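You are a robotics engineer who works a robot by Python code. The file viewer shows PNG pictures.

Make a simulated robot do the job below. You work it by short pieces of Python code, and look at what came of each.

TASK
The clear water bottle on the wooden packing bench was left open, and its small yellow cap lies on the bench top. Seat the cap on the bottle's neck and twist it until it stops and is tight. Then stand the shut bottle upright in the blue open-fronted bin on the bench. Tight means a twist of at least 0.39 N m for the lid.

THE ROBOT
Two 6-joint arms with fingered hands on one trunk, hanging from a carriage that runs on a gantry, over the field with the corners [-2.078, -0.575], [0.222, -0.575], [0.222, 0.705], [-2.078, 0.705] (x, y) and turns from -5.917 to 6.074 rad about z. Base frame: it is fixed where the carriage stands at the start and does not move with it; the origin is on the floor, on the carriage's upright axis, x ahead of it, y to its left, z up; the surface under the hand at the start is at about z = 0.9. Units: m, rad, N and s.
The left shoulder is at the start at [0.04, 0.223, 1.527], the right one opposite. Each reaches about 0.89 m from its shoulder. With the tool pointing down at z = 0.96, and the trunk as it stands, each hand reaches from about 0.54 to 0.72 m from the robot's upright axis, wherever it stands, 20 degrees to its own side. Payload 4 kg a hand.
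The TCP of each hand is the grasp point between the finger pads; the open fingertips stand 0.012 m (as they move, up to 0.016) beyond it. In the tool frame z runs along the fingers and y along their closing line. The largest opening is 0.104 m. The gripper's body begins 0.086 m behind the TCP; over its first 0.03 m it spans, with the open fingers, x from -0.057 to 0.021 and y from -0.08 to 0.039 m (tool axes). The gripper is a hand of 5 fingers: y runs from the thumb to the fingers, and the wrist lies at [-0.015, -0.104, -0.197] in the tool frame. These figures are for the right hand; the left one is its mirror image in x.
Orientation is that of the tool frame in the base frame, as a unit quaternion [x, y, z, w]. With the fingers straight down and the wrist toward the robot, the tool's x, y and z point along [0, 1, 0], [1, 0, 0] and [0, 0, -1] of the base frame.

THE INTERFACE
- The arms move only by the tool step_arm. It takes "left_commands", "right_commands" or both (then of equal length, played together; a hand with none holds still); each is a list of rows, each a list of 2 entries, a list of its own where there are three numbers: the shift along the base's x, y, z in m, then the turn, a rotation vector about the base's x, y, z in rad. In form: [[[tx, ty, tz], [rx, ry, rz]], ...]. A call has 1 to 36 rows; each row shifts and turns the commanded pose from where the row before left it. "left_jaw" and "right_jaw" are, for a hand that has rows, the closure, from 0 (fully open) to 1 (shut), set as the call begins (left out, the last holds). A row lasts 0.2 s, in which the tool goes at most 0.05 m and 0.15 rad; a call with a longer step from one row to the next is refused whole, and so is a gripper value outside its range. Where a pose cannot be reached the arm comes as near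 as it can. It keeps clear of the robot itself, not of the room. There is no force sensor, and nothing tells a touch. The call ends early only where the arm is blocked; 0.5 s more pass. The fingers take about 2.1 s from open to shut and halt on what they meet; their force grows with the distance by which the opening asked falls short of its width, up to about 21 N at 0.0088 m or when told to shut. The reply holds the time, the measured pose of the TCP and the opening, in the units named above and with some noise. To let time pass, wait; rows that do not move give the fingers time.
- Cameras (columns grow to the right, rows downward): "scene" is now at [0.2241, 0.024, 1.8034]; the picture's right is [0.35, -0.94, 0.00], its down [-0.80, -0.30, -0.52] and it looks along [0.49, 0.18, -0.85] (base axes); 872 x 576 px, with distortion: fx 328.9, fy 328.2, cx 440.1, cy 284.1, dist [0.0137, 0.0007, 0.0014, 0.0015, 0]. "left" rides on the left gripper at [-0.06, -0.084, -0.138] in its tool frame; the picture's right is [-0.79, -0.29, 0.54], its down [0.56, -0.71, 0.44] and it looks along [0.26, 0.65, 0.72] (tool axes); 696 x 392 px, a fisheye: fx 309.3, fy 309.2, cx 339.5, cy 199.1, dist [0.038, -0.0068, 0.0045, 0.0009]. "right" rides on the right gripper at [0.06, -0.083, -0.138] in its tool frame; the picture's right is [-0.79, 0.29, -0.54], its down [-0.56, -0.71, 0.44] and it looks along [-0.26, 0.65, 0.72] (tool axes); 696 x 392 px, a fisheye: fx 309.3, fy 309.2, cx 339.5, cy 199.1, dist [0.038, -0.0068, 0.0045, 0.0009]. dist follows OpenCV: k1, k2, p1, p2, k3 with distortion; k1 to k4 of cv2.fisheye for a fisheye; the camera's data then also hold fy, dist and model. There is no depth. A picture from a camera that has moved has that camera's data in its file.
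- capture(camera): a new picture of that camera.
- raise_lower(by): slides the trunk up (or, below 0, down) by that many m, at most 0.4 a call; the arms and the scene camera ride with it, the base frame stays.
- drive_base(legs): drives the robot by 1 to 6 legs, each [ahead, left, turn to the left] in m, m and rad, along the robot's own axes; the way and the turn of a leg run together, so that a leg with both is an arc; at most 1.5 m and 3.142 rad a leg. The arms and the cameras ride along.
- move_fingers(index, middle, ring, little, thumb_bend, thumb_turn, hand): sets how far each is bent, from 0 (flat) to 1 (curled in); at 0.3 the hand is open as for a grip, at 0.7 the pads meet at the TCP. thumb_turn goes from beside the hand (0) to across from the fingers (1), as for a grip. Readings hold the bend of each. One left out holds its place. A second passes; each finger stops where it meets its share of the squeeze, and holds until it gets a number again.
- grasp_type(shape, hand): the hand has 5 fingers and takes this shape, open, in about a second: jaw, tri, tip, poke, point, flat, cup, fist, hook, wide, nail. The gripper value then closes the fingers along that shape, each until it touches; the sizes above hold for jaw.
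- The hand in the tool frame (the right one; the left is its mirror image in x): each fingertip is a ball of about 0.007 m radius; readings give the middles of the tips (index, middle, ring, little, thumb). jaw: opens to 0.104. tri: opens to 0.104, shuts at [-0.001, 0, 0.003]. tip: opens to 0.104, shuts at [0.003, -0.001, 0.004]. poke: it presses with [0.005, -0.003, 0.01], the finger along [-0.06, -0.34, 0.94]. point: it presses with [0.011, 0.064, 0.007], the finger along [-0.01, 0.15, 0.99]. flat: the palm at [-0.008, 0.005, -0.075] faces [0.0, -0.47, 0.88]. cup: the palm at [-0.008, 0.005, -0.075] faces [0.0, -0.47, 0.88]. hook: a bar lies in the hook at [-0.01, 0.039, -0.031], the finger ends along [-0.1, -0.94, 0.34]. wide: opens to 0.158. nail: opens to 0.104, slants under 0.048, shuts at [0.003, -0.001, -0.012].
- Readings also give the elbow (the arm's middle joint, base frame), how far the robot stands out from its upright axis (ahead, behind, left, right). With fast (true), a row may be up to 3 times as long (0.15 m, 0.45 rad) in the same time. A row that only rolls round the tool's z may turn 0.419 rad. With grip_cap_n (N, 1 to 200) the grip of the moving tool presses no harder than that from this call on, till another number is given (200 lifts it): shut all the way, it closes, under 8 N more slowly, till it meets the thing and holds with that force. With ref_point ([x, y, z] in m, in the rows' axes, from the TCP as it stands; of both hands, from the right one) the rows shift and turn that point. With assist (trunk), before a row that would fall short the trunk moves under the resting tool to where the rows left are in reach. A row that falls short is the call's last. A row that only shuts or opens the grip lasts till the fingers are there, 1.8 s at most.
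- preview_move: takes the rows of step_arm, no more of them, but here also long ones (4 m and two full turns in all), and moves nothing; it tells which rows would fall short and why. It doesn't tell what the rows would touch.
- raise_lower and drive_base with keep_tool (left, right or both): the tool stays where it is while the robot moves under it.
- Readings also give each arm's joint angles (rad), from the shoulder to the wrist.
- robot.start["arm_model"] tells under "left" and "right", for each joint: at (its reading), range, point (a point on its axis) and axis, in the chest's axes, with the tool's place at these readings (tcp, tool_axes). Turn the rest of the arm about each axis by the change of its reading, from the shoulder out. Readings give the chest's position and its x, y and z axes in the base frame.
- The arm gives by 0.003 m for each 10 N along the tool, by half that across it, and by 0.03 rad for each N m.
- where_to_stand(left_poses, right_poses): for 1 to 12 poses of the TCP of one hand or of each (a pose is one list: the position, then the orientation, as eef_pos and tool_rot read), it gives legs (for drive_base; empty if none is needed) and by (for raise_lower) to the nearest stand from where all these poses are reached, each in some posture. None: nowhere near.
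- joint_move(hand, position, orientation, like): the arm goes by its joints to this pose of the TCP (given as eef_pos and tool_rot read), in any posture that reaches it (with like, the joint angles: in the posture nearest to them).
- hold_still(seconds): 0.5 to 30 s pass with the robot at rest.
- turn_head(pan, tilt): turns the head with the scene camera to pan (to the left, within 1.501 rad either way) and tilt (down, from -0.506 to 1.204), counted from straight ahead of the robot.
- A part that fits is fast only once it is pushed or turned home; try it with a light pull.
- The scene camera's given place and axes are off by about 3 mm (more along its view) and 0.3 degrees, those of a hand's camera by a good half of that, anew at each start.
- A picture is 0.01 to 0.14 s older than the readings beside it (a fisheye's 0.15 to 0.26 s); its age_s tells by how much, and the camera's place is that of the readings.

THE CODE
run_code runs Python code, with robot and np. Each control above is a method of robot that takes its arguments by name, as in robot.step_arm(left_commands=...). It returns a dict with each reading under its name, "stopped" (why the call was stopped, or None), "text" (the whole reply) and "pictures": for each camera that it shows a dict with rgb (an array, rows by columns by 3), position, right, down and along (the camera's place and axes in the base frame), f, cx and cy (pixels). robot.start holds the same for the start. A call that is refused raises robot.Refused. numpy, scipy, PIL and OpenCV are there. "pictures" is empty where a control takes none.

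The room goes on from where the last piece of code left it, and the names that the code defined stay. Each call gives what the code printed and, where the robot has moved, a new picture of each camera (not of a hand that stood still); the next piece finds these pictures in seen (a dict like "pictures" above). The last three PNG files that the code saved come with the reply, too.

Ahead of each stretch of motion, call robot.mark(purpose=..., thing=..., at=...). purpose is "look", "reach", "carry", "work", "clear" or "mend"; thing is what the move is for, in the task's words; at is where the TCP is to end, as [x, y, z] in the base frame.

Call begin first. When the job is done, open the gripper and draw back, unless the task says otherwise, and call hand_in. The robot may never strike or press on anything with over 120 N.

Request:
begin()

```text
The code runs in /workdir/runs/start0.
t: 0.0
left_eef_pos: [0.4988, 0.4031, 1.3228]
left_tool_rot: [0.707, 0.708, 0.0, -0.001]
left_gripper_width: 0.1038
left_shape: jaw
left_bend: [0.3, 0.3, 0.3, 0.3, 0.3, 0.98]
left_fingertips: [[-0.011, 0.0577, 0.0031], [0.0104, 0.0587, 0.0044], [0.031, 0.0598, 0.0001], [0.0555, 0.0543, -0.0173], [-0.0003, -0.0594, 0.0021]]
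left_joint angles: [0.367, 0.778, 0.0, 2.166, 0.752, -1.728, 0.41]
left_elbow: [0.156, 0.4638, 1.3098]
right_eef_pos: [0.622, -0.039, 0.9795]
right_tool_rot: [0.709, 0.705, -0.003, 0.002]
right_gripper_width: 0.1039
right_shape: jaw
right_bend: [0.3, 0.3, 0.3, 0.3, 0.3, 0.98]
right_fingertips: [[0.0112, 0.0584, 0.0031], [-0.0102, 0.0588, 0.004], [-0.0315, 0.0597, 0.0001], [-0.0548, 0.0548, -0.0174], [-0.0008, -0.0587, 0.0025]]
right_joint angles: [0.476, -0.202, 0.0, 0.997, 2.861, 0.841, -2.986]
right_elbow: [0.2207, -0.1543, 1.239]
trunk travel left (down, up): [-0.7, 0.1]
robot x, y, heading: [0.0, -0.0045, -0.002]
stands out: [0.697, 0.094, 0.544, 0.289]
chest position: [-0.0004, 0.0002, 1.5271]
chest axes: [[1.0, 0.0, 0.0], [0.0, 1.0, 0.0], [0.0, 0.0, 1.0]]
head pan, tilt: [0.36, 1.019]
at 0 s; pictures: scene, right, left
```

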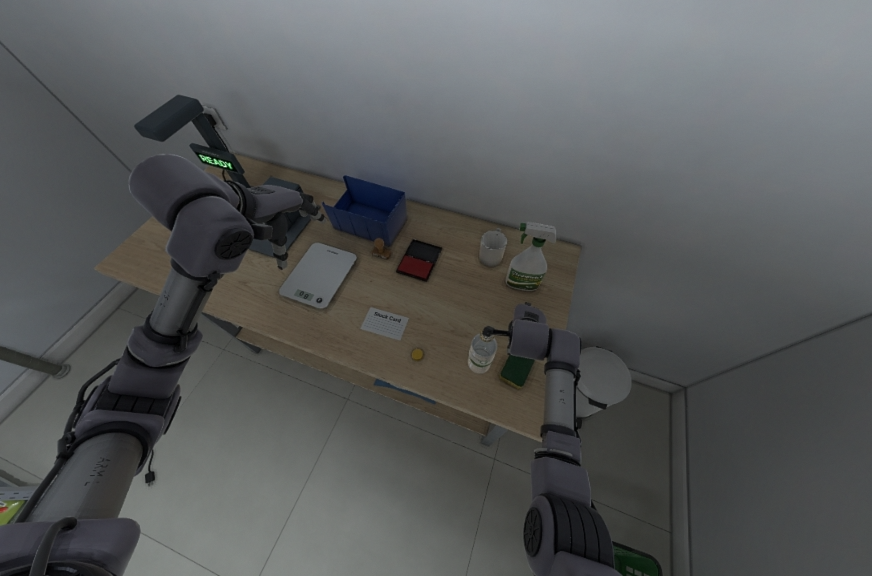

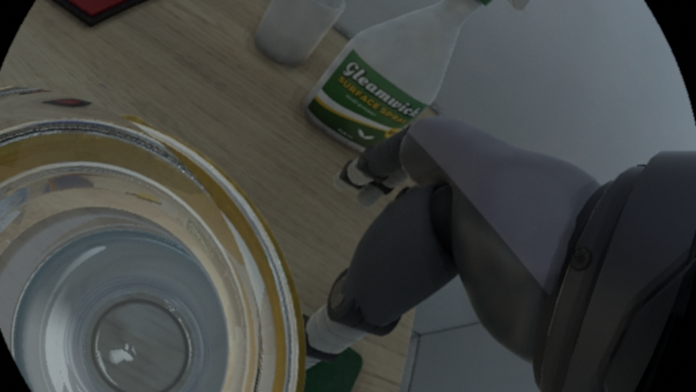

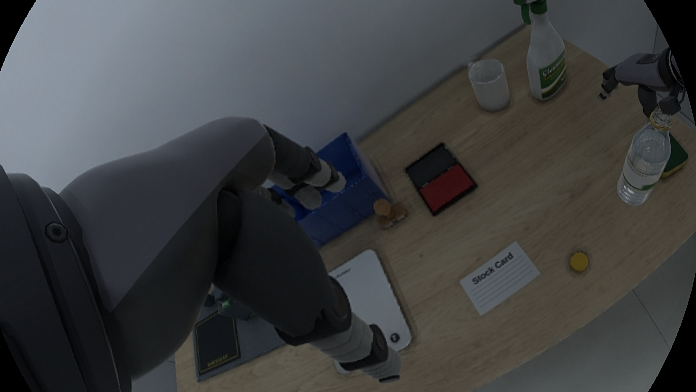

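```python
import numpy as np, cv2, json
from PIL import Image
s=robot.start
print(s.keys())
for k,v in s['pictures'].items():
    print(k,{a:(b if a!='rgb' else b.shape) for a,b in v.items()})
print(json.dumps(s['arm_model'],default=str))
def crop(p,box,sc,name,gain=1.0):
    im=Image.fromarray(np.clip(p['rgb'].astype(float)*gain,0,255).astype(np.uint8)).crop(box)
    im=im.resize((im.width*sc,im.height*sc),Image.BICUBIC); im.save(name)
P=s['pictures']
crop(P['scene'],(290,160,610,440),4,'a.png',1.6)
crop(P['left'],(400,0,696,330),4,'b.png',1.6)
crop(P['right'],(0,0,696,392),2,'c.png',1.6)
```

```text
dict_keys(['stopped', 'text', 't', 'left_eef_pos', 'left_tool_rot', 'left_gripper_width', 'left_shape', 'left_bend', 'left_fingertips', 'left_joint angles', 'left_elbow', 'right_eef_pos', 'right_tool_rot', 'right_gripper_width', 'right_shape', 'right_bend', 'right_fingertips', 'right_joint angles', 'right_elbow', 'trunk travel left (down, up)', 'robot x, y, heading', 'stands out', 'chest position', 'chest axes', 'head pan, tilt', 'pictures', 'arm_model'])
scene {'position': array([0.2241, 0.024 , 1.8034]), 'right': array([ 0.3513, -0.9362,  0.    ]), 'down': array([-0.7975, -0.2993, -0.5239]), 'along': array([ 0.4905,  0.1841, -0.8518]), 'f': 328.9, 'cx': 440.1, 'cy': 284.1, 'fy': 328.2, 'dist': array([0.0137, 0.0007, 0.0014, 0.0015, 0.    ]), 'model': 'radial', 'age_s': 0.035, 'rgb': (576, 872, 3)}
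right {'position': array([0.5372, 0.0212, 1.1192]), 'right': array([ 0.284 , -0.787 ,  0.5476]), 'down': array([-0.7087, -0.557 , -0.4329]), 'along': array([ 0.6458, -0.2652, -0.716 ]), 'f': 309.3, 'cx': 339.5, 'cy': 199.1, 'fy': 309.2, 'dist': array([ 0.038 , -0.0068,  0.0045,  0.0009]), 'model': 'fisheye', 'age_s': 0.159, 'rgb': (392, 696, 3)}
left {'position': array([0.4146, 0.3428, 1.4624]), 'right': array([-0.289 , -0.7888, -0.5425]), 'down': array([-0.706 ,  0.5583, -0.4359]), 'along': array([ 0.6467,  0.257 , -0.7182]), 'f': 309.3, 'cx': 339.5, 'cy': 199.1, 'fy': 309.2, 'dist': array([ 0.038 , -0.0068,  0.0045,  0.0009]), 'model': 'fisheye', 'age_s': 0.247, 'rgb': (392, 696, 3)}
{"left": {"at": [0.36722, 0.77859, 0.0, 2.16595, 0.75259, -1.7277, 0.40998], "range": [[-1.15192, 2.96706], [-0.40143, 2.56563], [0.0, 0.0], [0.03491, 2.51327], [-2.86234, 2.86234], [-2.00713, 2.00713], [-3.00197, 3.00197]], "point": [[0.04, 0.1523, 0.0], [0.04, 0.223, 0.0], [0.0664, 0.2955, -0.0686], [0.1562, 0.4646, -0.2178], [0.2407, 0.4433, -0.1621], [0.3928, 0.418, -0.0064], [0.4259, 0.418, -0.0503]], "axis": [[0.0, -1.0, 0.0], [0.9333, 0.0, 0.3591], [0.0, 0.0, 0.0], [0.2521, -0.712, -0.6554], [-0.6295, 0.3937, -0.6699], [-0.3183, -0.9171, -0.2399], [-0.6018, 0.0, 0.7987]], "slides": [false, false, false, false, false, false, false], "tcp": [0.4973, 0.403, -0.2037], "tool_axes": [[0.0, 1.0, 0.0], [1.0, 0.0, 0.0], [0.0, 0.0, -1.0]]}, "right": {"at": [0.47613, -0.20263, 0.0, 0.99658, 2.8599, 0.84177, -2.98643], "range": [[-1.15192, 2.96706], [-0.40143, 2.56563], [0.0, 0.0], [0.03491, 2.51327], [-2.86234, 2.86234], [-2.00713, 2.00713], [-3.00197, 3.00197]], "point": [[0.04, -0.1524, 0.0], [0.04, -0.223, 0.0], [0.0864, -0.2022, -0.0899], [0.2214, -0.1537, -0.2857], [0.3161, -0.1378, -0.3241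], [0.5166, -0.053, -0.3488], [0.5498, -0.0535, -0.3927]], "axis": [[0.0, -1.0, 0.0], [-0.8888, 0.0, -0.4584], [0.0, 0.0, 0.0], [0.0923, -0.9795, -0.1789], [0.9901, 0.1094, -0.088], [-0.118, 0.9879, -0.1005], [0.6029, -0.0091, -0.7978]], "slides": [false, false, false, false, false, false, false], "tcp": [0.6214, -0.04, -0.546], "tool_axes": [[0.0054, 1.0, -0.0073], [1.0, -0.0054, 0.0014], [0.0014, -0.0073, -1.0]]}}
at 0 s; pictures: a.png, b.png, c.png
```

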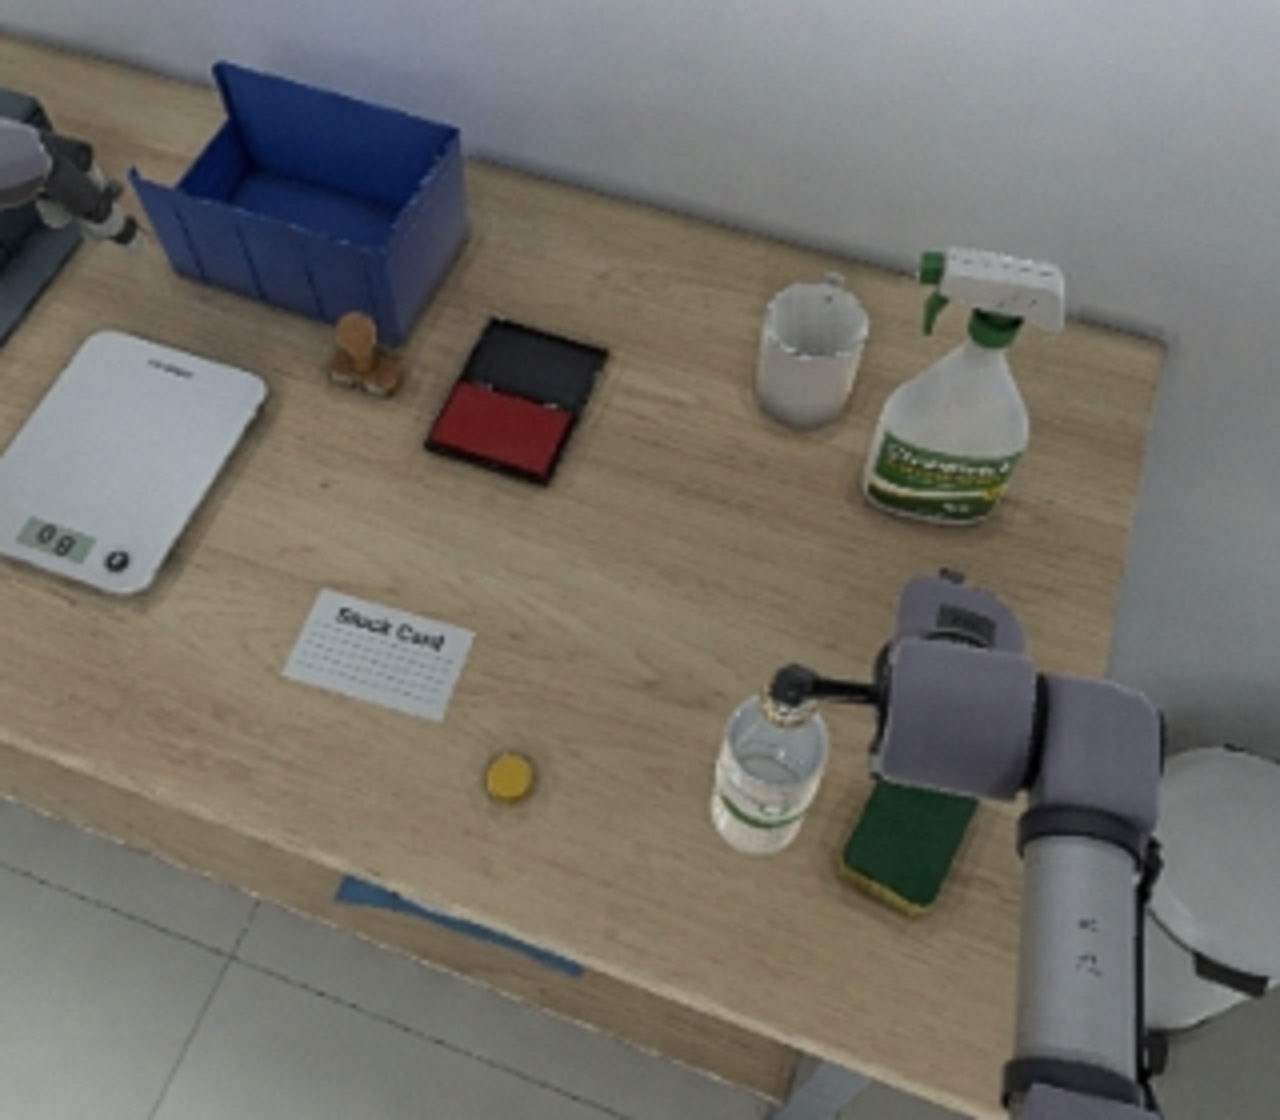

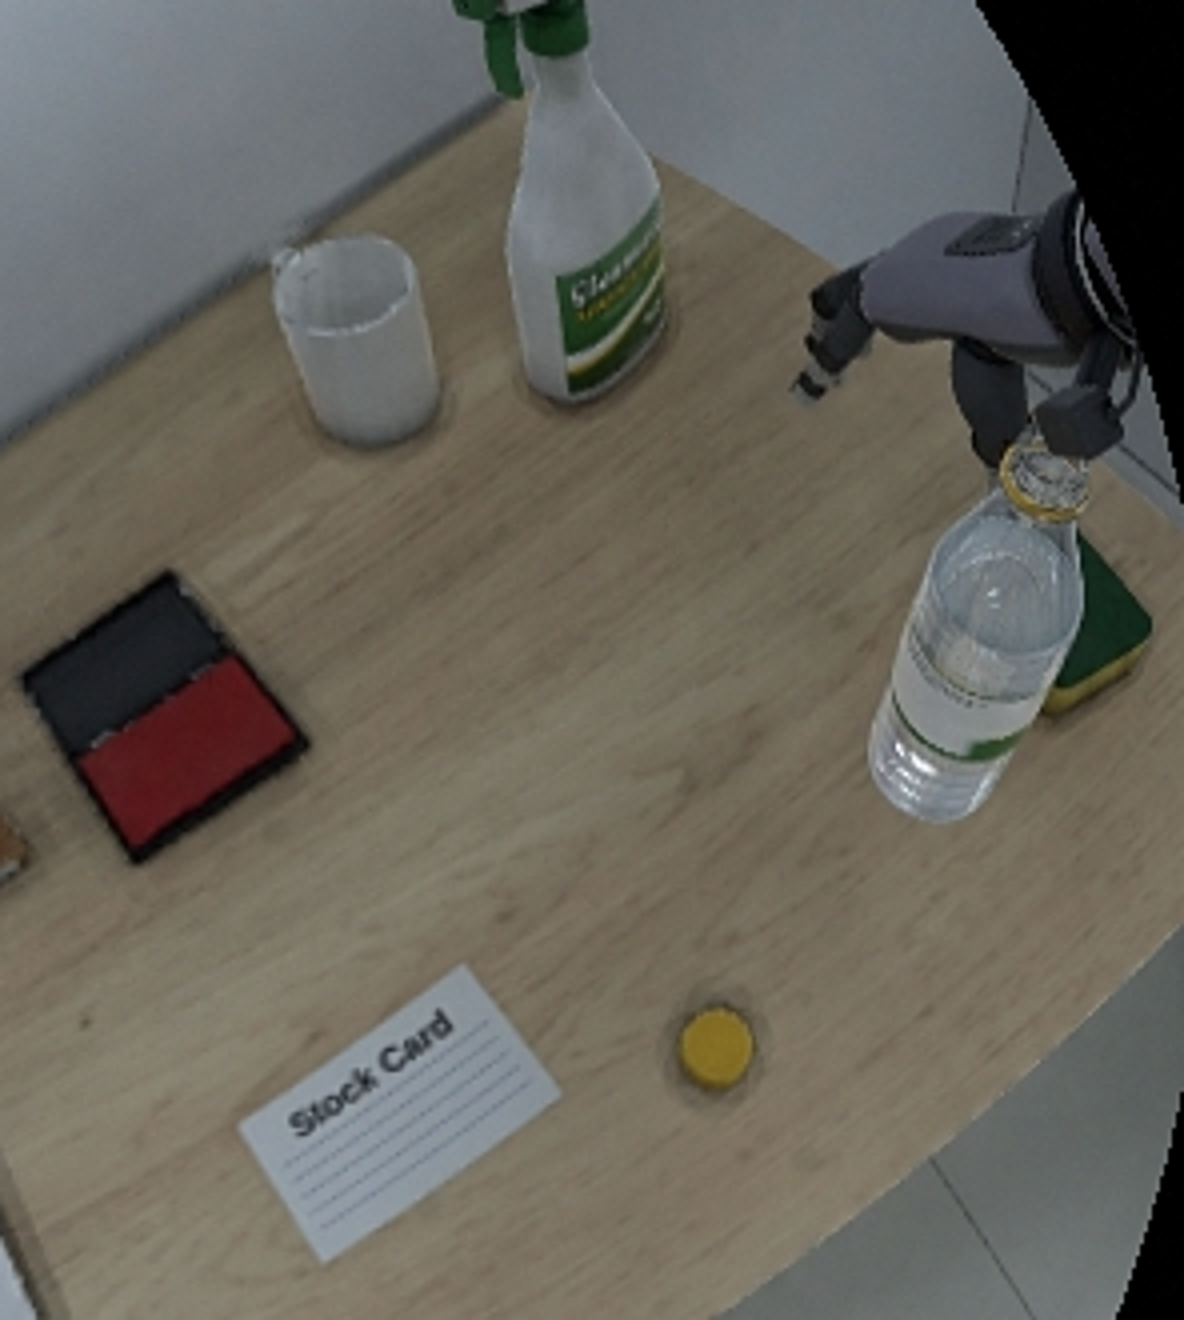

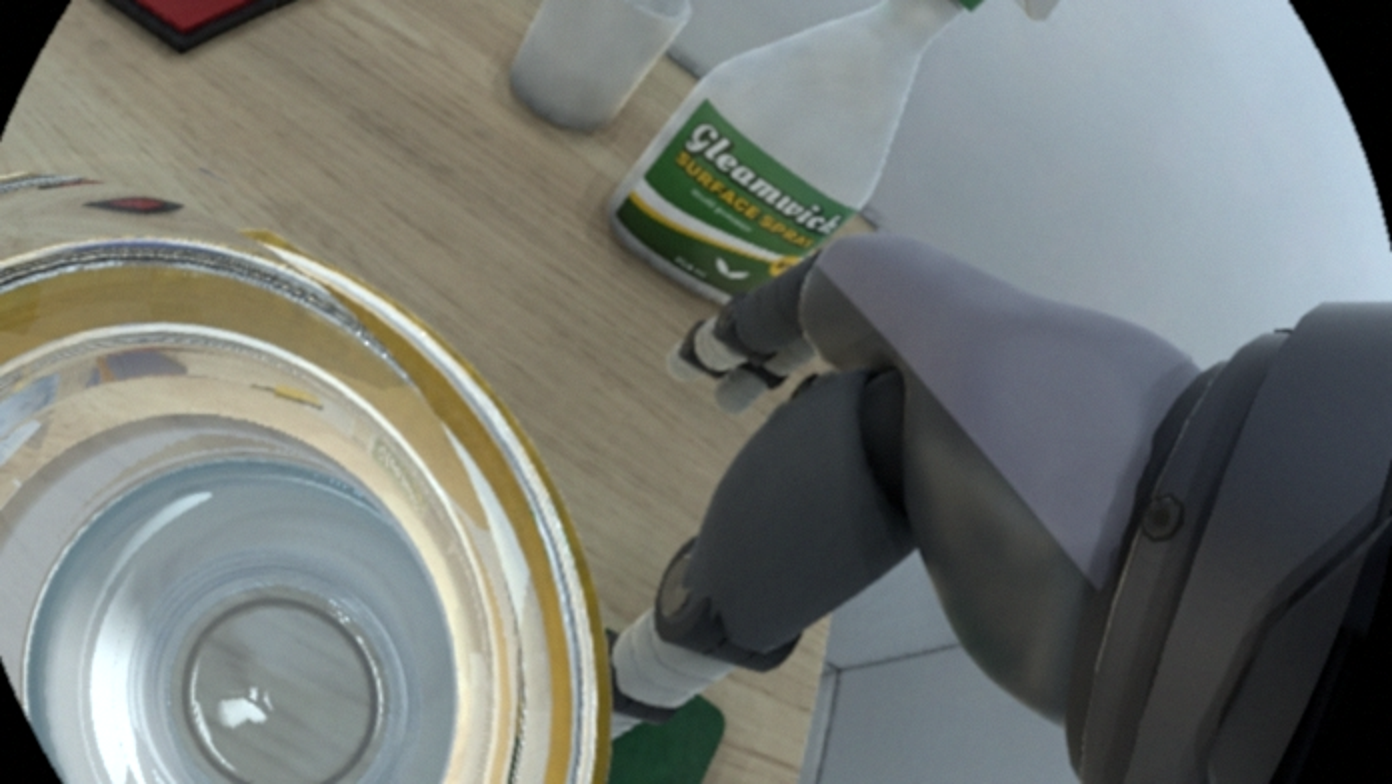

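```python
from scipy.spatial.transform import Rotation as Rot
from scipy.optimize import least_squares
from PIL import ImageDraw
def Kof(p): return np.array([[p['f'],0,p['cx']],[0,p['fy'],p['cy']],[0,0,1.]])
def Rof(p):
    M=np.array([p['right'],p['down'],p['along']]).T
    u,_,vt=np.linalg.svd(M); return u@vt
def ray(p,uv):
    uv=np.array(uv,float).reshape(-1,1,2)
    if p['model']=='fisheye':
        x=(uv[:,0,0]-p['cx'])/p['f']; y=(uv[:,0,1]-p['cy'])/p['fy']
        td=np.hypot(x,y); k=p['dist']; t=td.copy()
        for i in range(30):
            t=td/(1+k[0]*t**2+k[1]*t**4+k[2]*t**6+k[3]*t**8)
        d=np.stack([np.sin(t)*x/np.maximum(td,1e-9),np.sin(t)*y/np.maximum(td,1e-9),np.cos(t)],1)
    else:
        n=cv2.undistortPoints(uv,Kof(p),np.array(p['dist'],float))[:,0]
        d=np.c_[n,np.ones(len(n))]
    d=d@Rof(p).T; d/=np.linalg.norm(d,axis=1)[:,None]
    return d[0] if len(d)==1 else d
def proj(p,X):
    X=np.array(X,float).reshape(-1,3); c=(X-p['position'])@Rof(p)
    if p['model']=='fisheye':
        r=np.hypot(c[:,0],c[:,1]); t=np.arctan2(r,c[:,2]); k=p['dist']
        td=t*(1+k[0]*t**2+k[1]*t**4+k[2]*t**6+k[3]*t**8)
        uv=np.stack([p['cx']+p['f']*td*c[:,0]/np.maximum(r,1e-9),p['cy']+p['fy']*td*c[:,1]/np.maximum(r,1e-9)],1)
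    else:
        uv=cv2.projectPoints(c,np.zeros(3),np.zeros(3),Kof(p),np.array(p['dist'],float))[0][:,0]
    return uv[0] if len(uv)==1 else uv
def onz(p,uv,z):
    d=ray(p,uv); 
    if d.ndim==1: return p['position']+d*(z-p['position'][2])/d[2]
    return p['position']+d*((z-p['position'][2])/d[:,2])[:,None]
def tri(obs):
    A=np.zeros((3,3));b=np.zeros(3)
    for p,uv in obs:
        d=ray(p,uv);M=np.eye(3)-np.outer(d,d);A+=M;b+=M@p['position']
    X=np.linalg.solve(A,b)
    return X,[np.round(proj(p,X)-np.array(uv),2) for p,uv in obs]
np.set_printoptions(precision=4,suppress=True,linewidth=160)
S0=P['scene'];L0=P['left'];R0=P['right']
sa=lambda x,y:(290+(x+.5)/4-.5,160+(y+.5)/4-.5)
lb=lambda x,y:(400+(x+.5)/4-.5,(y+.5)/4-.5)
rc=lambda x,y:((x+.5)/2-.5,(y+.5)/2-.5)
pts={'card TL':((324,589),(239,1125)),'card TR':((476,632),(465,964)),'card BR':((442,719),(562,1097)),'card BL':((283,675),(325,1263)),
'cap top':((509,776),(716,1043)),'pad BR':((549,486),(310,745)),'pad BL':((424,447),(135,864)),'padTR':((609,352),(171,571)),'ring':((789,703),(1043,485)),'knot':((325,484),(85,1022))}
for k,(a,b) in pts.items(): print(k,*tri([(S0,sa(*a)),(L0,lb(*b))]))
print('padBR 3',tri([(S0,sa(549,486)),(L0,lb(310,745)),(R0,rc(181,52))]))
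# multiple captures for denoising
def avgcap(cam,n=6):
    ps=[robot.capture(camera=cam)['pictures'][cam] for i in range(n)]
    p=dict(ps[-1]); p['rgb']=np.mean([q['rgb'].astype(float) for q in ps],0)
    for k in ['position','right','down','along']: p[k]=np.mean([q[k] for q in ps],0)
    return p
S0a=avgcap('scene');L0a=avgcap('left');R0a=avgcap('right')
for p in (S0a,L0a,R0a): print(p['position'],p['along'])
crop(S0a,(400,305,540,395),9,'a.png',1.6)
crop(L0a,(590,80,696,220),9,'b.png',1.6)
crop(S0a,(310,165,420,270),10,'c.png',2.0)
```

```text
card TL [0.5858 0.3879 0.9093] [array([-0.35,  0.44]), array([-0.22, -0.9 ])]
card TR [0.5911 0.2636 0.9123] [array([-0.44,  0.68]), array([-0.46, -1.27])]
card BR [0.5185 0.2604 0.9098] [array([-0.87,  1.02]), array([-0.47, -2.18])]
card BL [0.5109 0.3836 0.9102] [array([-0.46,  0.42]), array([-0.07, -1.03])]
cap top [0.4949 0.1959 0.9202] [array([-0.39,  0.48]), array([-0.25, -1.  ])]
pad BR [0.7315 0.2605 0.9094] [array([-0.26,  0.78]), array([-0.73, -1.09])]
pad BL [0.7273 0.3676 0.9161] [array([-0.21,  0.64]), array([-0.59, -0.92])]
padTR [0.8707 0.2606 0.9157] [array([-0.09,  0.8 ]), array([-0.86, -0.85])]
ring [0.5343 0.0277 1.1007] [array([-0.51,  1.1 ]), array([-1.07, -1.84])]
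knot [0.6692 0.4281 0.9137] [array([-0.22,  0.44]), array([-0.33, -0.74])]
padBR 3 (array([0.7351, 0.261 , 0.9002]), [array([0.14, 1.34]), array([-1.02, -0.05]), array([ 1.56, -2.27])])
[0.2241 0.024  1.8034] [ 0.4905  0.1841 -0.8518]
[0.4146 0.3428 1.4624] [ 0.6467  0.257  -0.7182]
[0.5372 0.0212 1.1192] [ 0.6458 -0.2652 -0.716 ]
at 0 s; pictures: a.png, b.png, c.png
```

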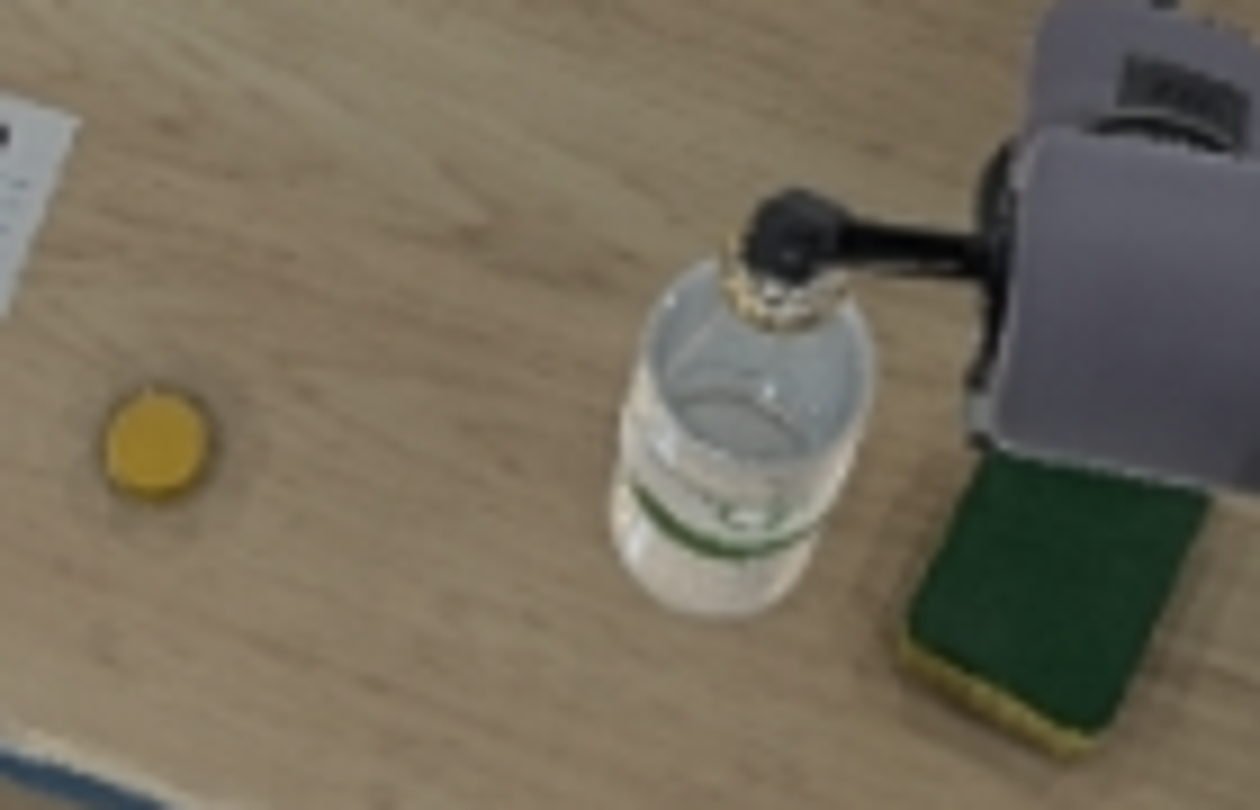

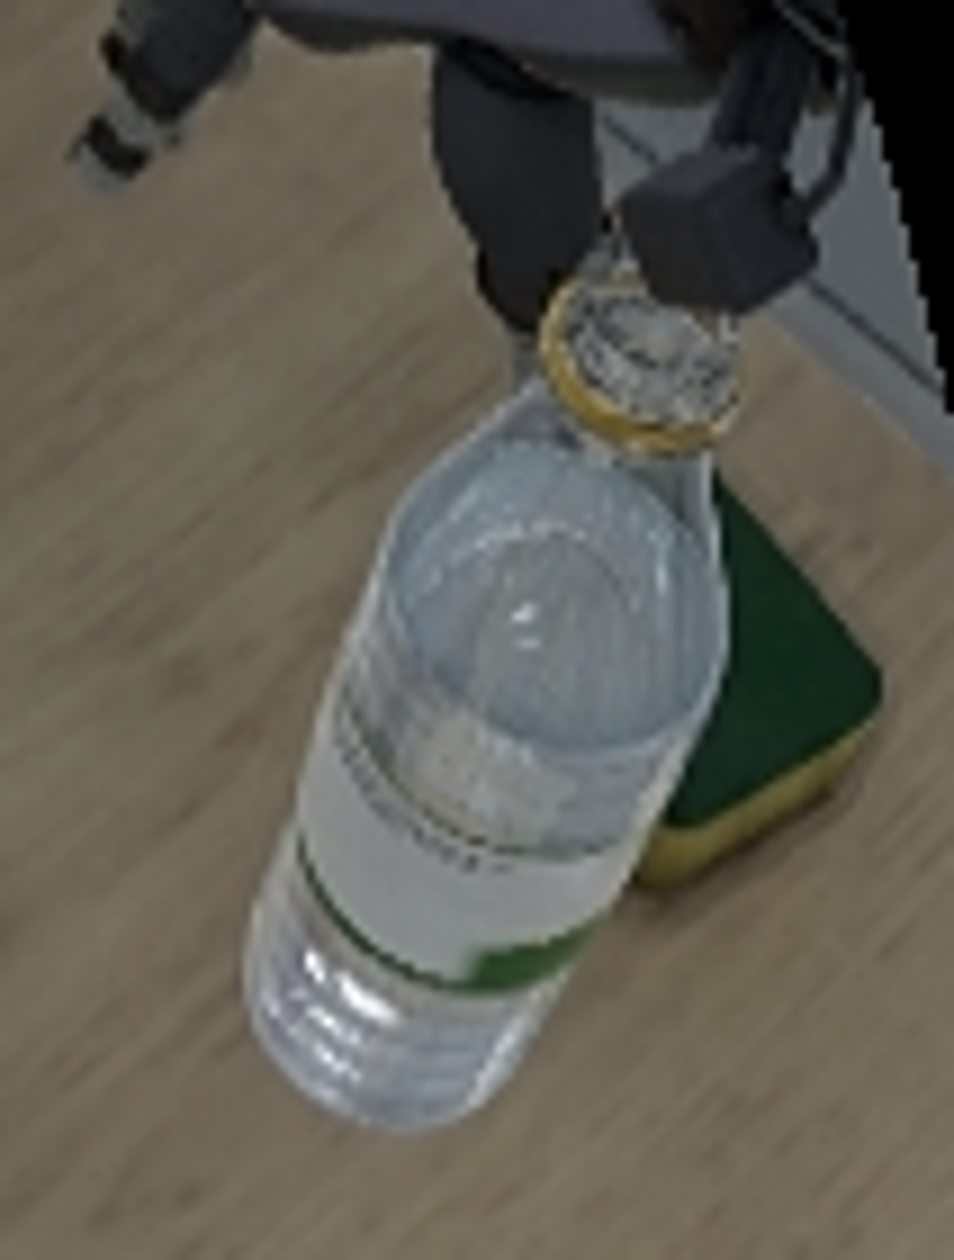

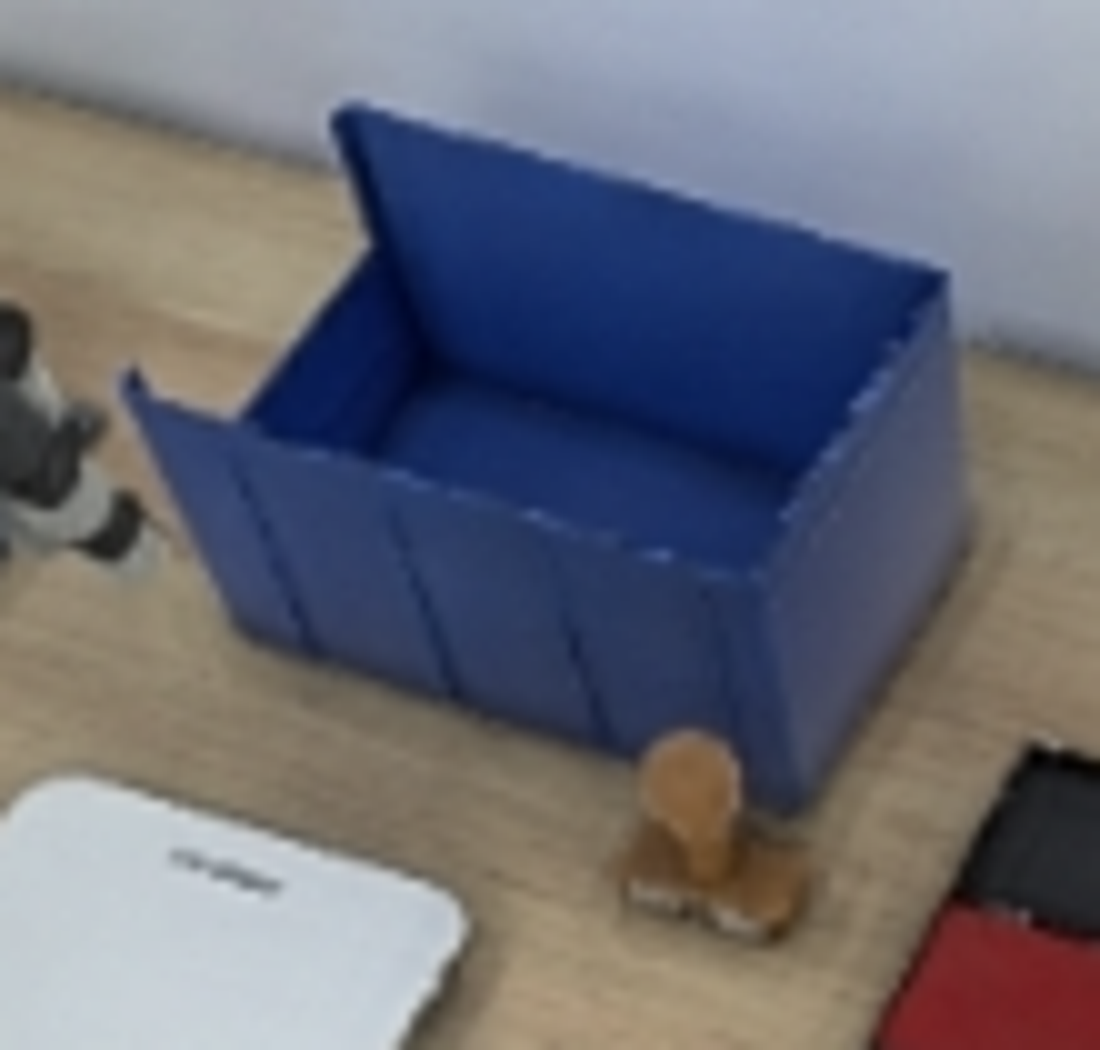

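```python
r=robot.capture(camera='right'); print({k:v for k,v in r.items() if k not in('pictures',)})
print(r['pictures']['right']['position'])
cc=lambda x,y:(310+(x+.5)/10-.5,165+(y+.5)/10-.5)
for z in (0.90,):
    for n,uv in dict(nl=(232,628),nr=(803,818),fr=(972,535),fl_in=(425,360)).items(): print('bin base',n,onz(S0,cc(*uv),z))
for z in (1.0,1.01,1.02):
    print(z,[ (n,onz(S0,cc(*uv),z)[:2]) for n,uv in dict(nl=(122,390),nr=(760,578),fr=(948,272),fl=(350,102)).items()])
print('table front',onz(S0,[sa(0,745),sa(600,960),sa(1000,1112)],0.9))
print('table back',onz(S0,[sa(0,38),sa(700,220),sa(1165,342)],0.9))
print('sponge',onz(S0,[sa(841,858),sa(925,905),sa(975,800),sa(880,785)],0.93))
print('cap',onz(S0,sa(509,776),0.913),onz(L0,lb(716,1043),0.913))
print('stamp',onz(S0,sa(366,378),0.91))
print('spray',onz(S0,sa(945,500),0.9),'mug',onz(S0,sa(803,390),0.9))
print('down in right cam',proj(R0,R0['position']+[0,0,-1]),rc(283,697))
print('bottle bottom from right',onz(R0,rc(283,697),0.905))
crop(R0a,(0,60,350,392),4,'a.png',1.5)
crop(L0a,(555,235,605,285),16,'b.png',1.8)
crop(L0a,(240,110,440,270),6,'c.png',2.2)
```

```text
{'stopped': None, 'text': 'taken', 'taken': ''}
[0.5372 0.0212 1.1192]
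bin base nl [0.8339 0.6667 0.9   ]
bin base nr [0.8274 0.4368 0.9   ]
bin base fr [0.9691 0.4348 0.9   ]
bin base fl_in [0.978  0.6667 0.9   ]
1.0 [('nl', array([0.846 , 0.6844])), ('nr', array([0.8453, 0.4462])), ('fr', array([0.996 , 0.4463])), ('fl', array([1.    , 0.6833]))]
1.01 [('nl', array([0.8383, 0.6761])), ('nr', array([0.8375, 0.441 ])), ('fr', array([0.9864, 0.441 ])), ('fl', array([0.9904, 0.6751]))]
1.02 [('nl', array([0.8306, 0.6679])), ('nr', array([0.8298, 0.4357])), ('fr', array([0.9768, 0.4358])), ('fl', array([0.9807, 0.6669]))]
table front [[ 0.3958  0.5524  0.9   ]
 [ 0.4074  0.0943  0.9   ]
 [ 0.4103 -0.1707  0.9   ]]
table back [[ 1.0472  0.9926  0.9   ]
 [ 1.0599  0.2407  0.9   ]
 [ 1.0647 -0.1813  0.9   ]]
sponge [[ 0.5191 -0.0351  0.93  ]
 [ 0.5086 -0.0942  0.93  ]
 [ 0.5898 -0.1099  0.93  ]
 [ 0.5773 -0.0469  0.93  ]]
cap [0.4988 0.1969 0.913 ] [0.4943 0.1946 0.913 ]
stamp [0.7802 0.4456 0.91  ]
spray [ 0.8394 -0.0396  0.9   ] mug [0.9052 0.0974 0.9   ]
down in right cam [147.9994 350.4369] (141.25, 348.25)
bottle bottom from right [0.5362 0.0255 0.905 ]
at 0 s; pictures: a.png, b.png, c.png
```

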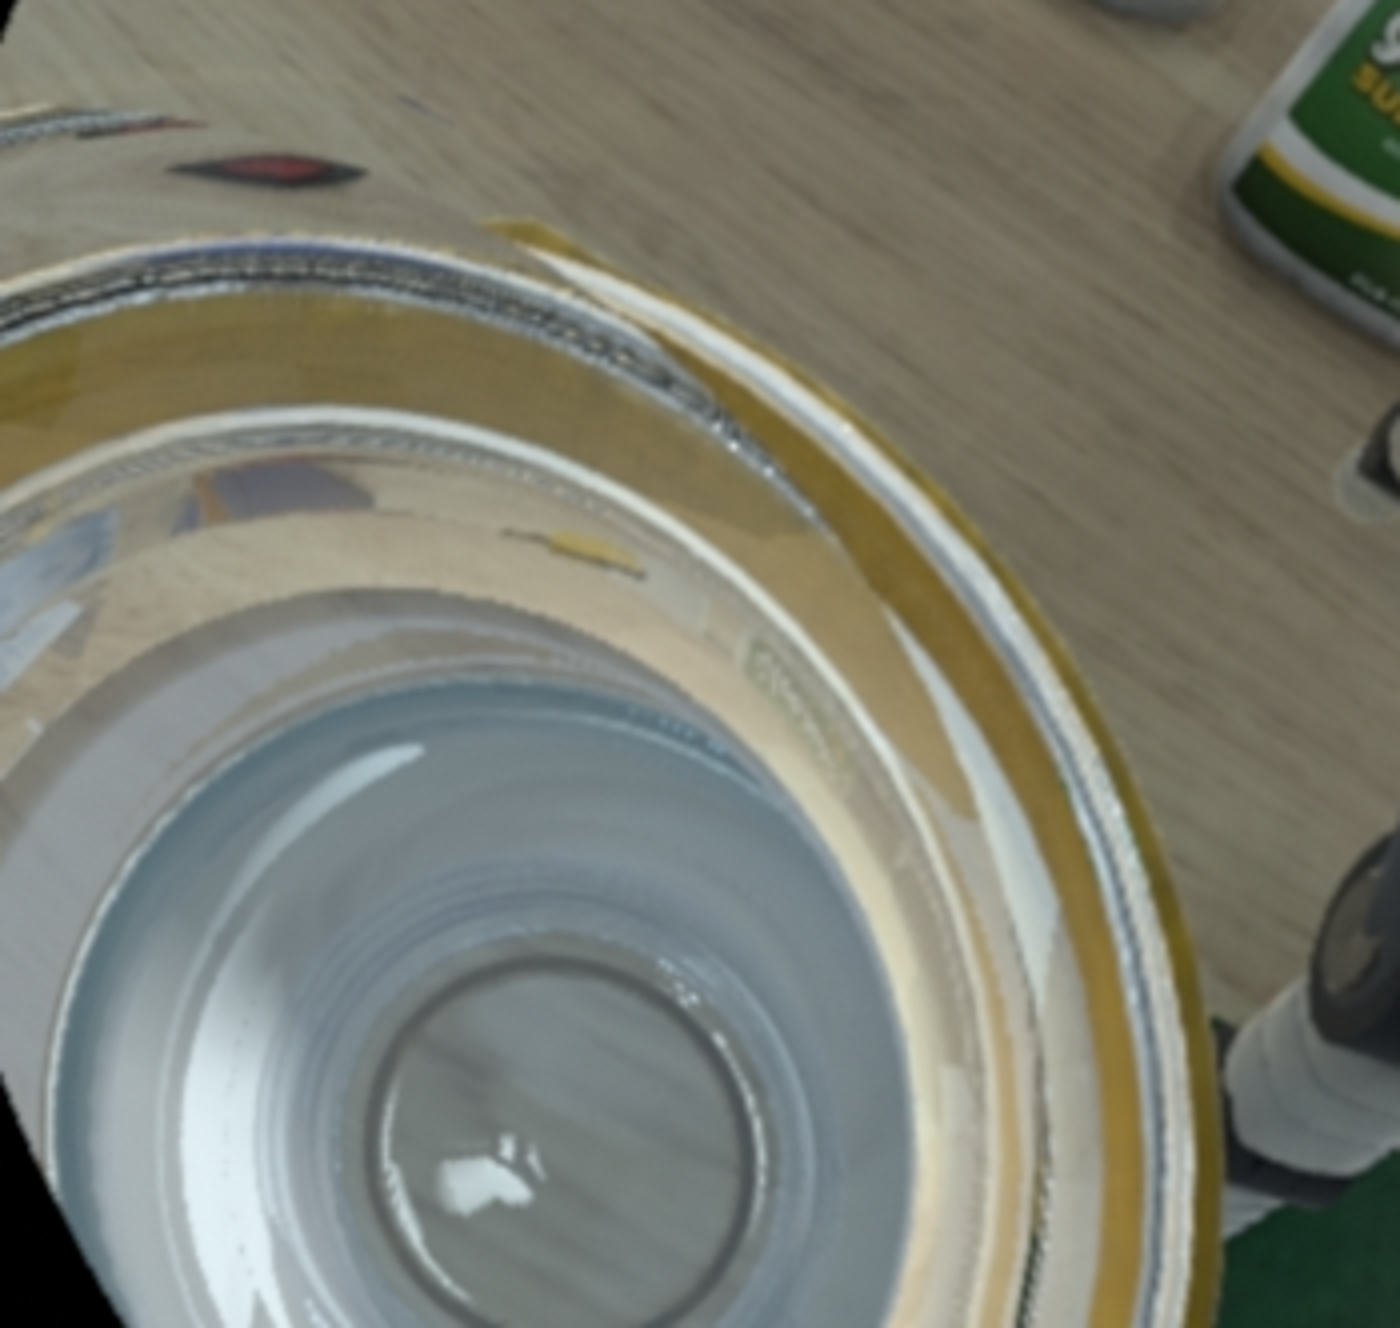

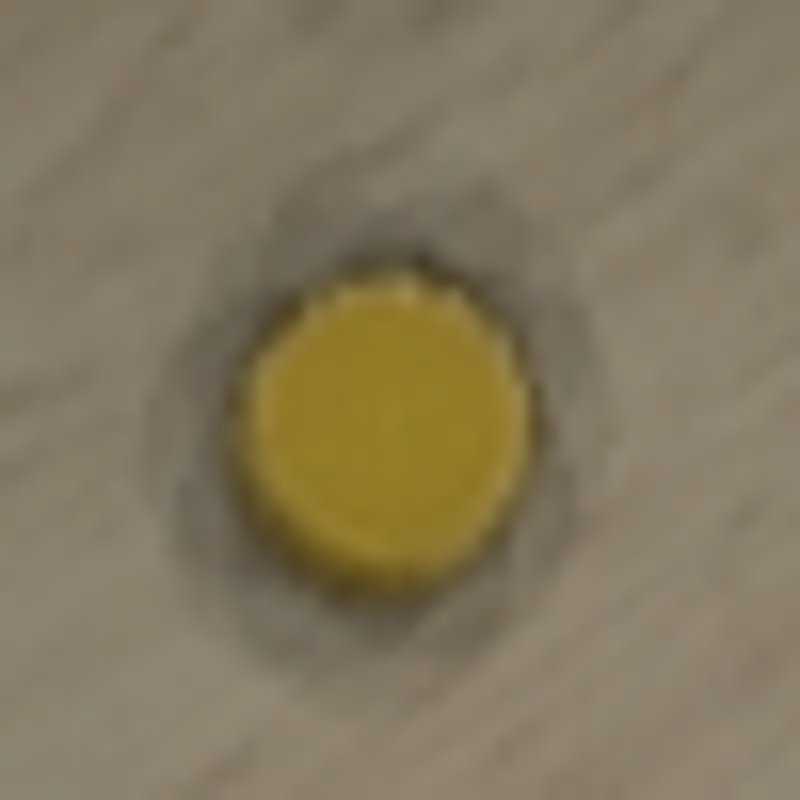

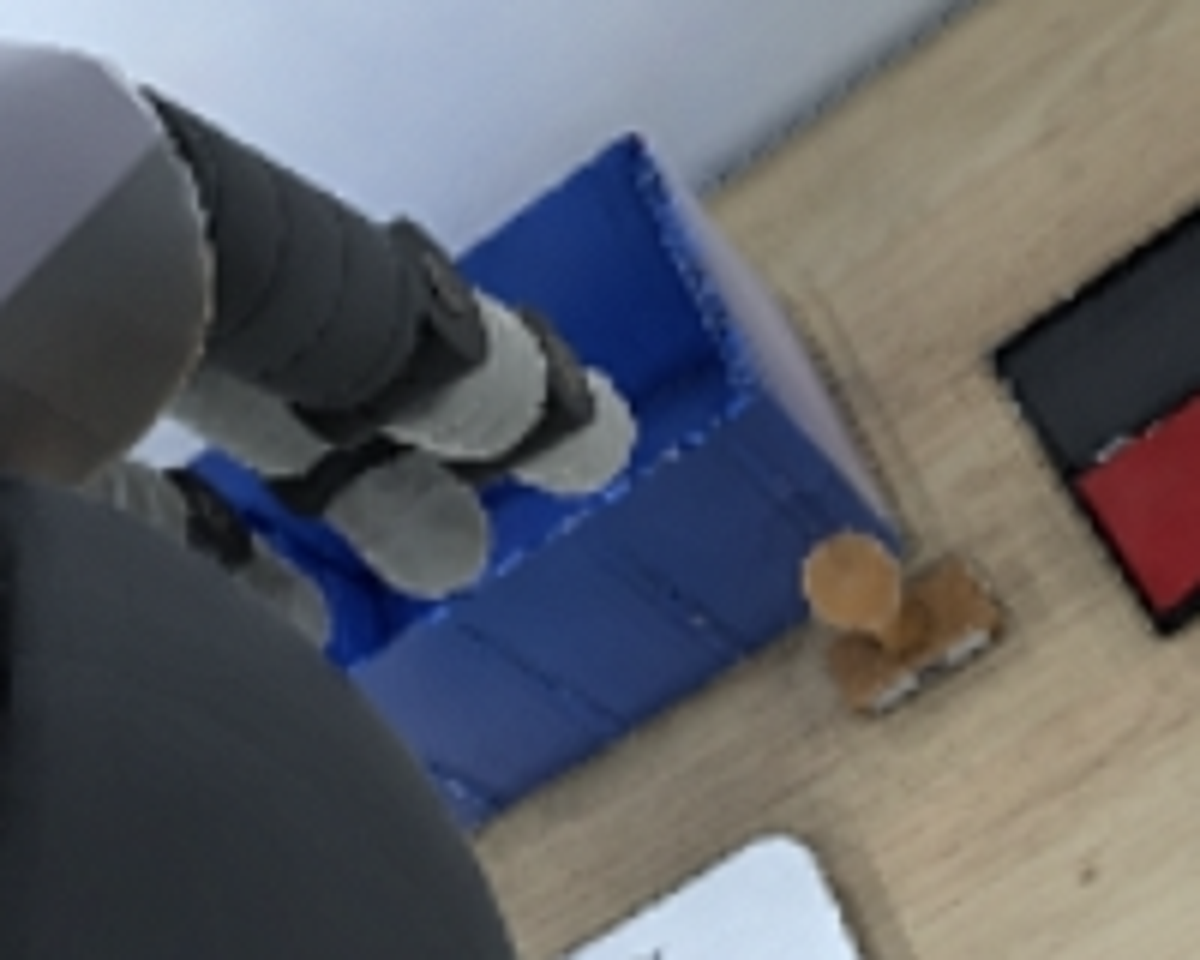

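```python
AM=s['arm_model']
def fk(h,q,allp=False):
    m=AM[h]; R=np.eye(3); t=np.zeros(3); pts=[]; axs=[]
    for i in range(7):
        a=np.array(m['axis'][i]); p=np.array(m['point'][i])
        pts.append(R@p+t); axs.append(R@a)
        if np.linalg.norm(a)<.5: continue
        Ri=Rot.from_rotvec(a/np.linalg.norm(a)*(q[i]-m['at'][i])).as_matrix()
        t=t+R@(p-Ri@p); R=R@Ri
    T=np.array(m['tool_axes']).T; u,_,vt=np.linalg.svd(T); T=u@vt
    if allp: return R@np.array(m['tcp'])+t,R@T,np.array(pts),np.array(axs)
    return R@np.array(m['tcp'])+t,R@T
IDX=[0,1,3,4,5,6]
def ik(h,p,Rm,q0,it=60):
    q=np.array(q0,float); rg=np.array(AM[h]['range'])
    for k in range(it):
        pp,RR,pts,axs=fk(h,q,True)
        e=np.r_[p-pp,0.3*Rot.from_matrix(Rm@RR.T).as_rotvec()]
        if np.linalg.norm(e)<2e-5: break
        J=np.array([np.r_[np.cross(axs[i],pp-pts[i]),0.3*axs[i]] for i in IDX]).T
        dq=np.linalg.solve(J.T@J+1e-5*np.eye(6),J.T@e)
        m=np.abs(dq).max()
        if m>0.3: dq*=0.3/m
        q[IDX]+=dq; q=np.clip(q,rg[:,0],rg[:,1])
    return q,np.linalg.norm(e)
def margin(h,q):
    rg=np.array(AM[h]['range'])[IDX]; return np.minimum(q[IDX]-rg[:,0],rg[:,1]-q[IDX]).min()
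def smin(h,q):
    pp,RR,pts,axs=fk(h,q,True)
    J=np.array([np.r_[np.cross(axs[i],pp-pts[i]),0.3*axs[i]] for i in IDX]).T
    return np.linalg.svd(J)[1][-1]
DOWN=np.array([[0,1,0],[1,0,0],[0,0,-1.]]).T
Rz=lambda a:Rot.from_euler('z',a,degrees=True).as_matrix()
def down(yaw): return Rz(yaw)@DOWN
SIDE=np.array([[0,0,1],[0,-1,0],[1,0,0.]]).T   # right hand, z ahead, index up
def side(yaw): return Rz(yaw)@SIDE
qL0=np.array(AM['left']['at']); qR0=np.array(AM['right']['at'])
def allsol(h,p,Rm,n=25):
    rg=np.array(AM[h]['range']); out=[]; rs=np.random.RandomState(0)
    for i in range(n):
        q,e=ik(h,p,Rm,rg[:,0]+rs.rand(7)*(rg[:,1]-rg[:,0]))
        if e<1e-4 and not any(np.abs(q-o).max()<0.02 for o in out): out.append(q)
    return out
C0=np.array([0,0,1.527])
B=np.array([0.536,0.026])
import time
t0=time.time()
for yaw in (0,20,40,60,80):
    print('right side',yaw,[np.round(q,2) for q in allsol('right',np.r_[B,1.02]-C0,side(yaw),15)])
for yaw in range(-150,91,30):
    print('left down',yaw,[np.round(q,2) for q in allsol('left',np.r_[B,1.11]-C0,down(yaw),15)])
print(time.time()-t0)
```

```text
right side 0 []
right side 20 [array([ 0.27, -0.36,  0.  ,  0.32, -2.73, -1.13, -2.13])]
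right side 40 []
right side 60 [array([ 0.12, -0.32,  0.  ,  0.75, -0.58,  0.66,  1.71]), array([ 0.08, -0.16,  0.  ,  1.08,  2.27, -0.51, -0.94])]
right side 80 [array([ 0.29, -0.18,  0.  ,  0.5 , -0.94,  0.9 ,  2.05]), array([ 0.22, -0.09,  0.  ,  0.97,  1.89, -0.78, -0.55])]
left down -150 [array([ 1.01, -0.16,  0.  ,  0.36, -2.82,  1.88,  0.7 ]), array([ 0.97, -0.35,  0.  ,  0.56,  0.31, -1.99, -2.22])]
left down -120 [array([ 0.74, -0.31,  0.  ,  1.04,  0.42, -1.97, -1.73])]
left down -90 [array([ 0.55, -0.33,  0.  ,  1.36,  0.37, -1.81, -1.3 ]), array([ 0.56, -0.09,  0.  ,  1.16, -2.57,  1.67,  1.69])]
left down -60 [array([ 0.4 , -0.11,  0.  ,  1.44, -2.7 ,  1.48,  2.16])]
left down -30 []
left down 0 []
left down 30 []
left down 60 []
left down 90 []
16.851380825042725
at 0 s; pictures: none, as the robot has not moved
```

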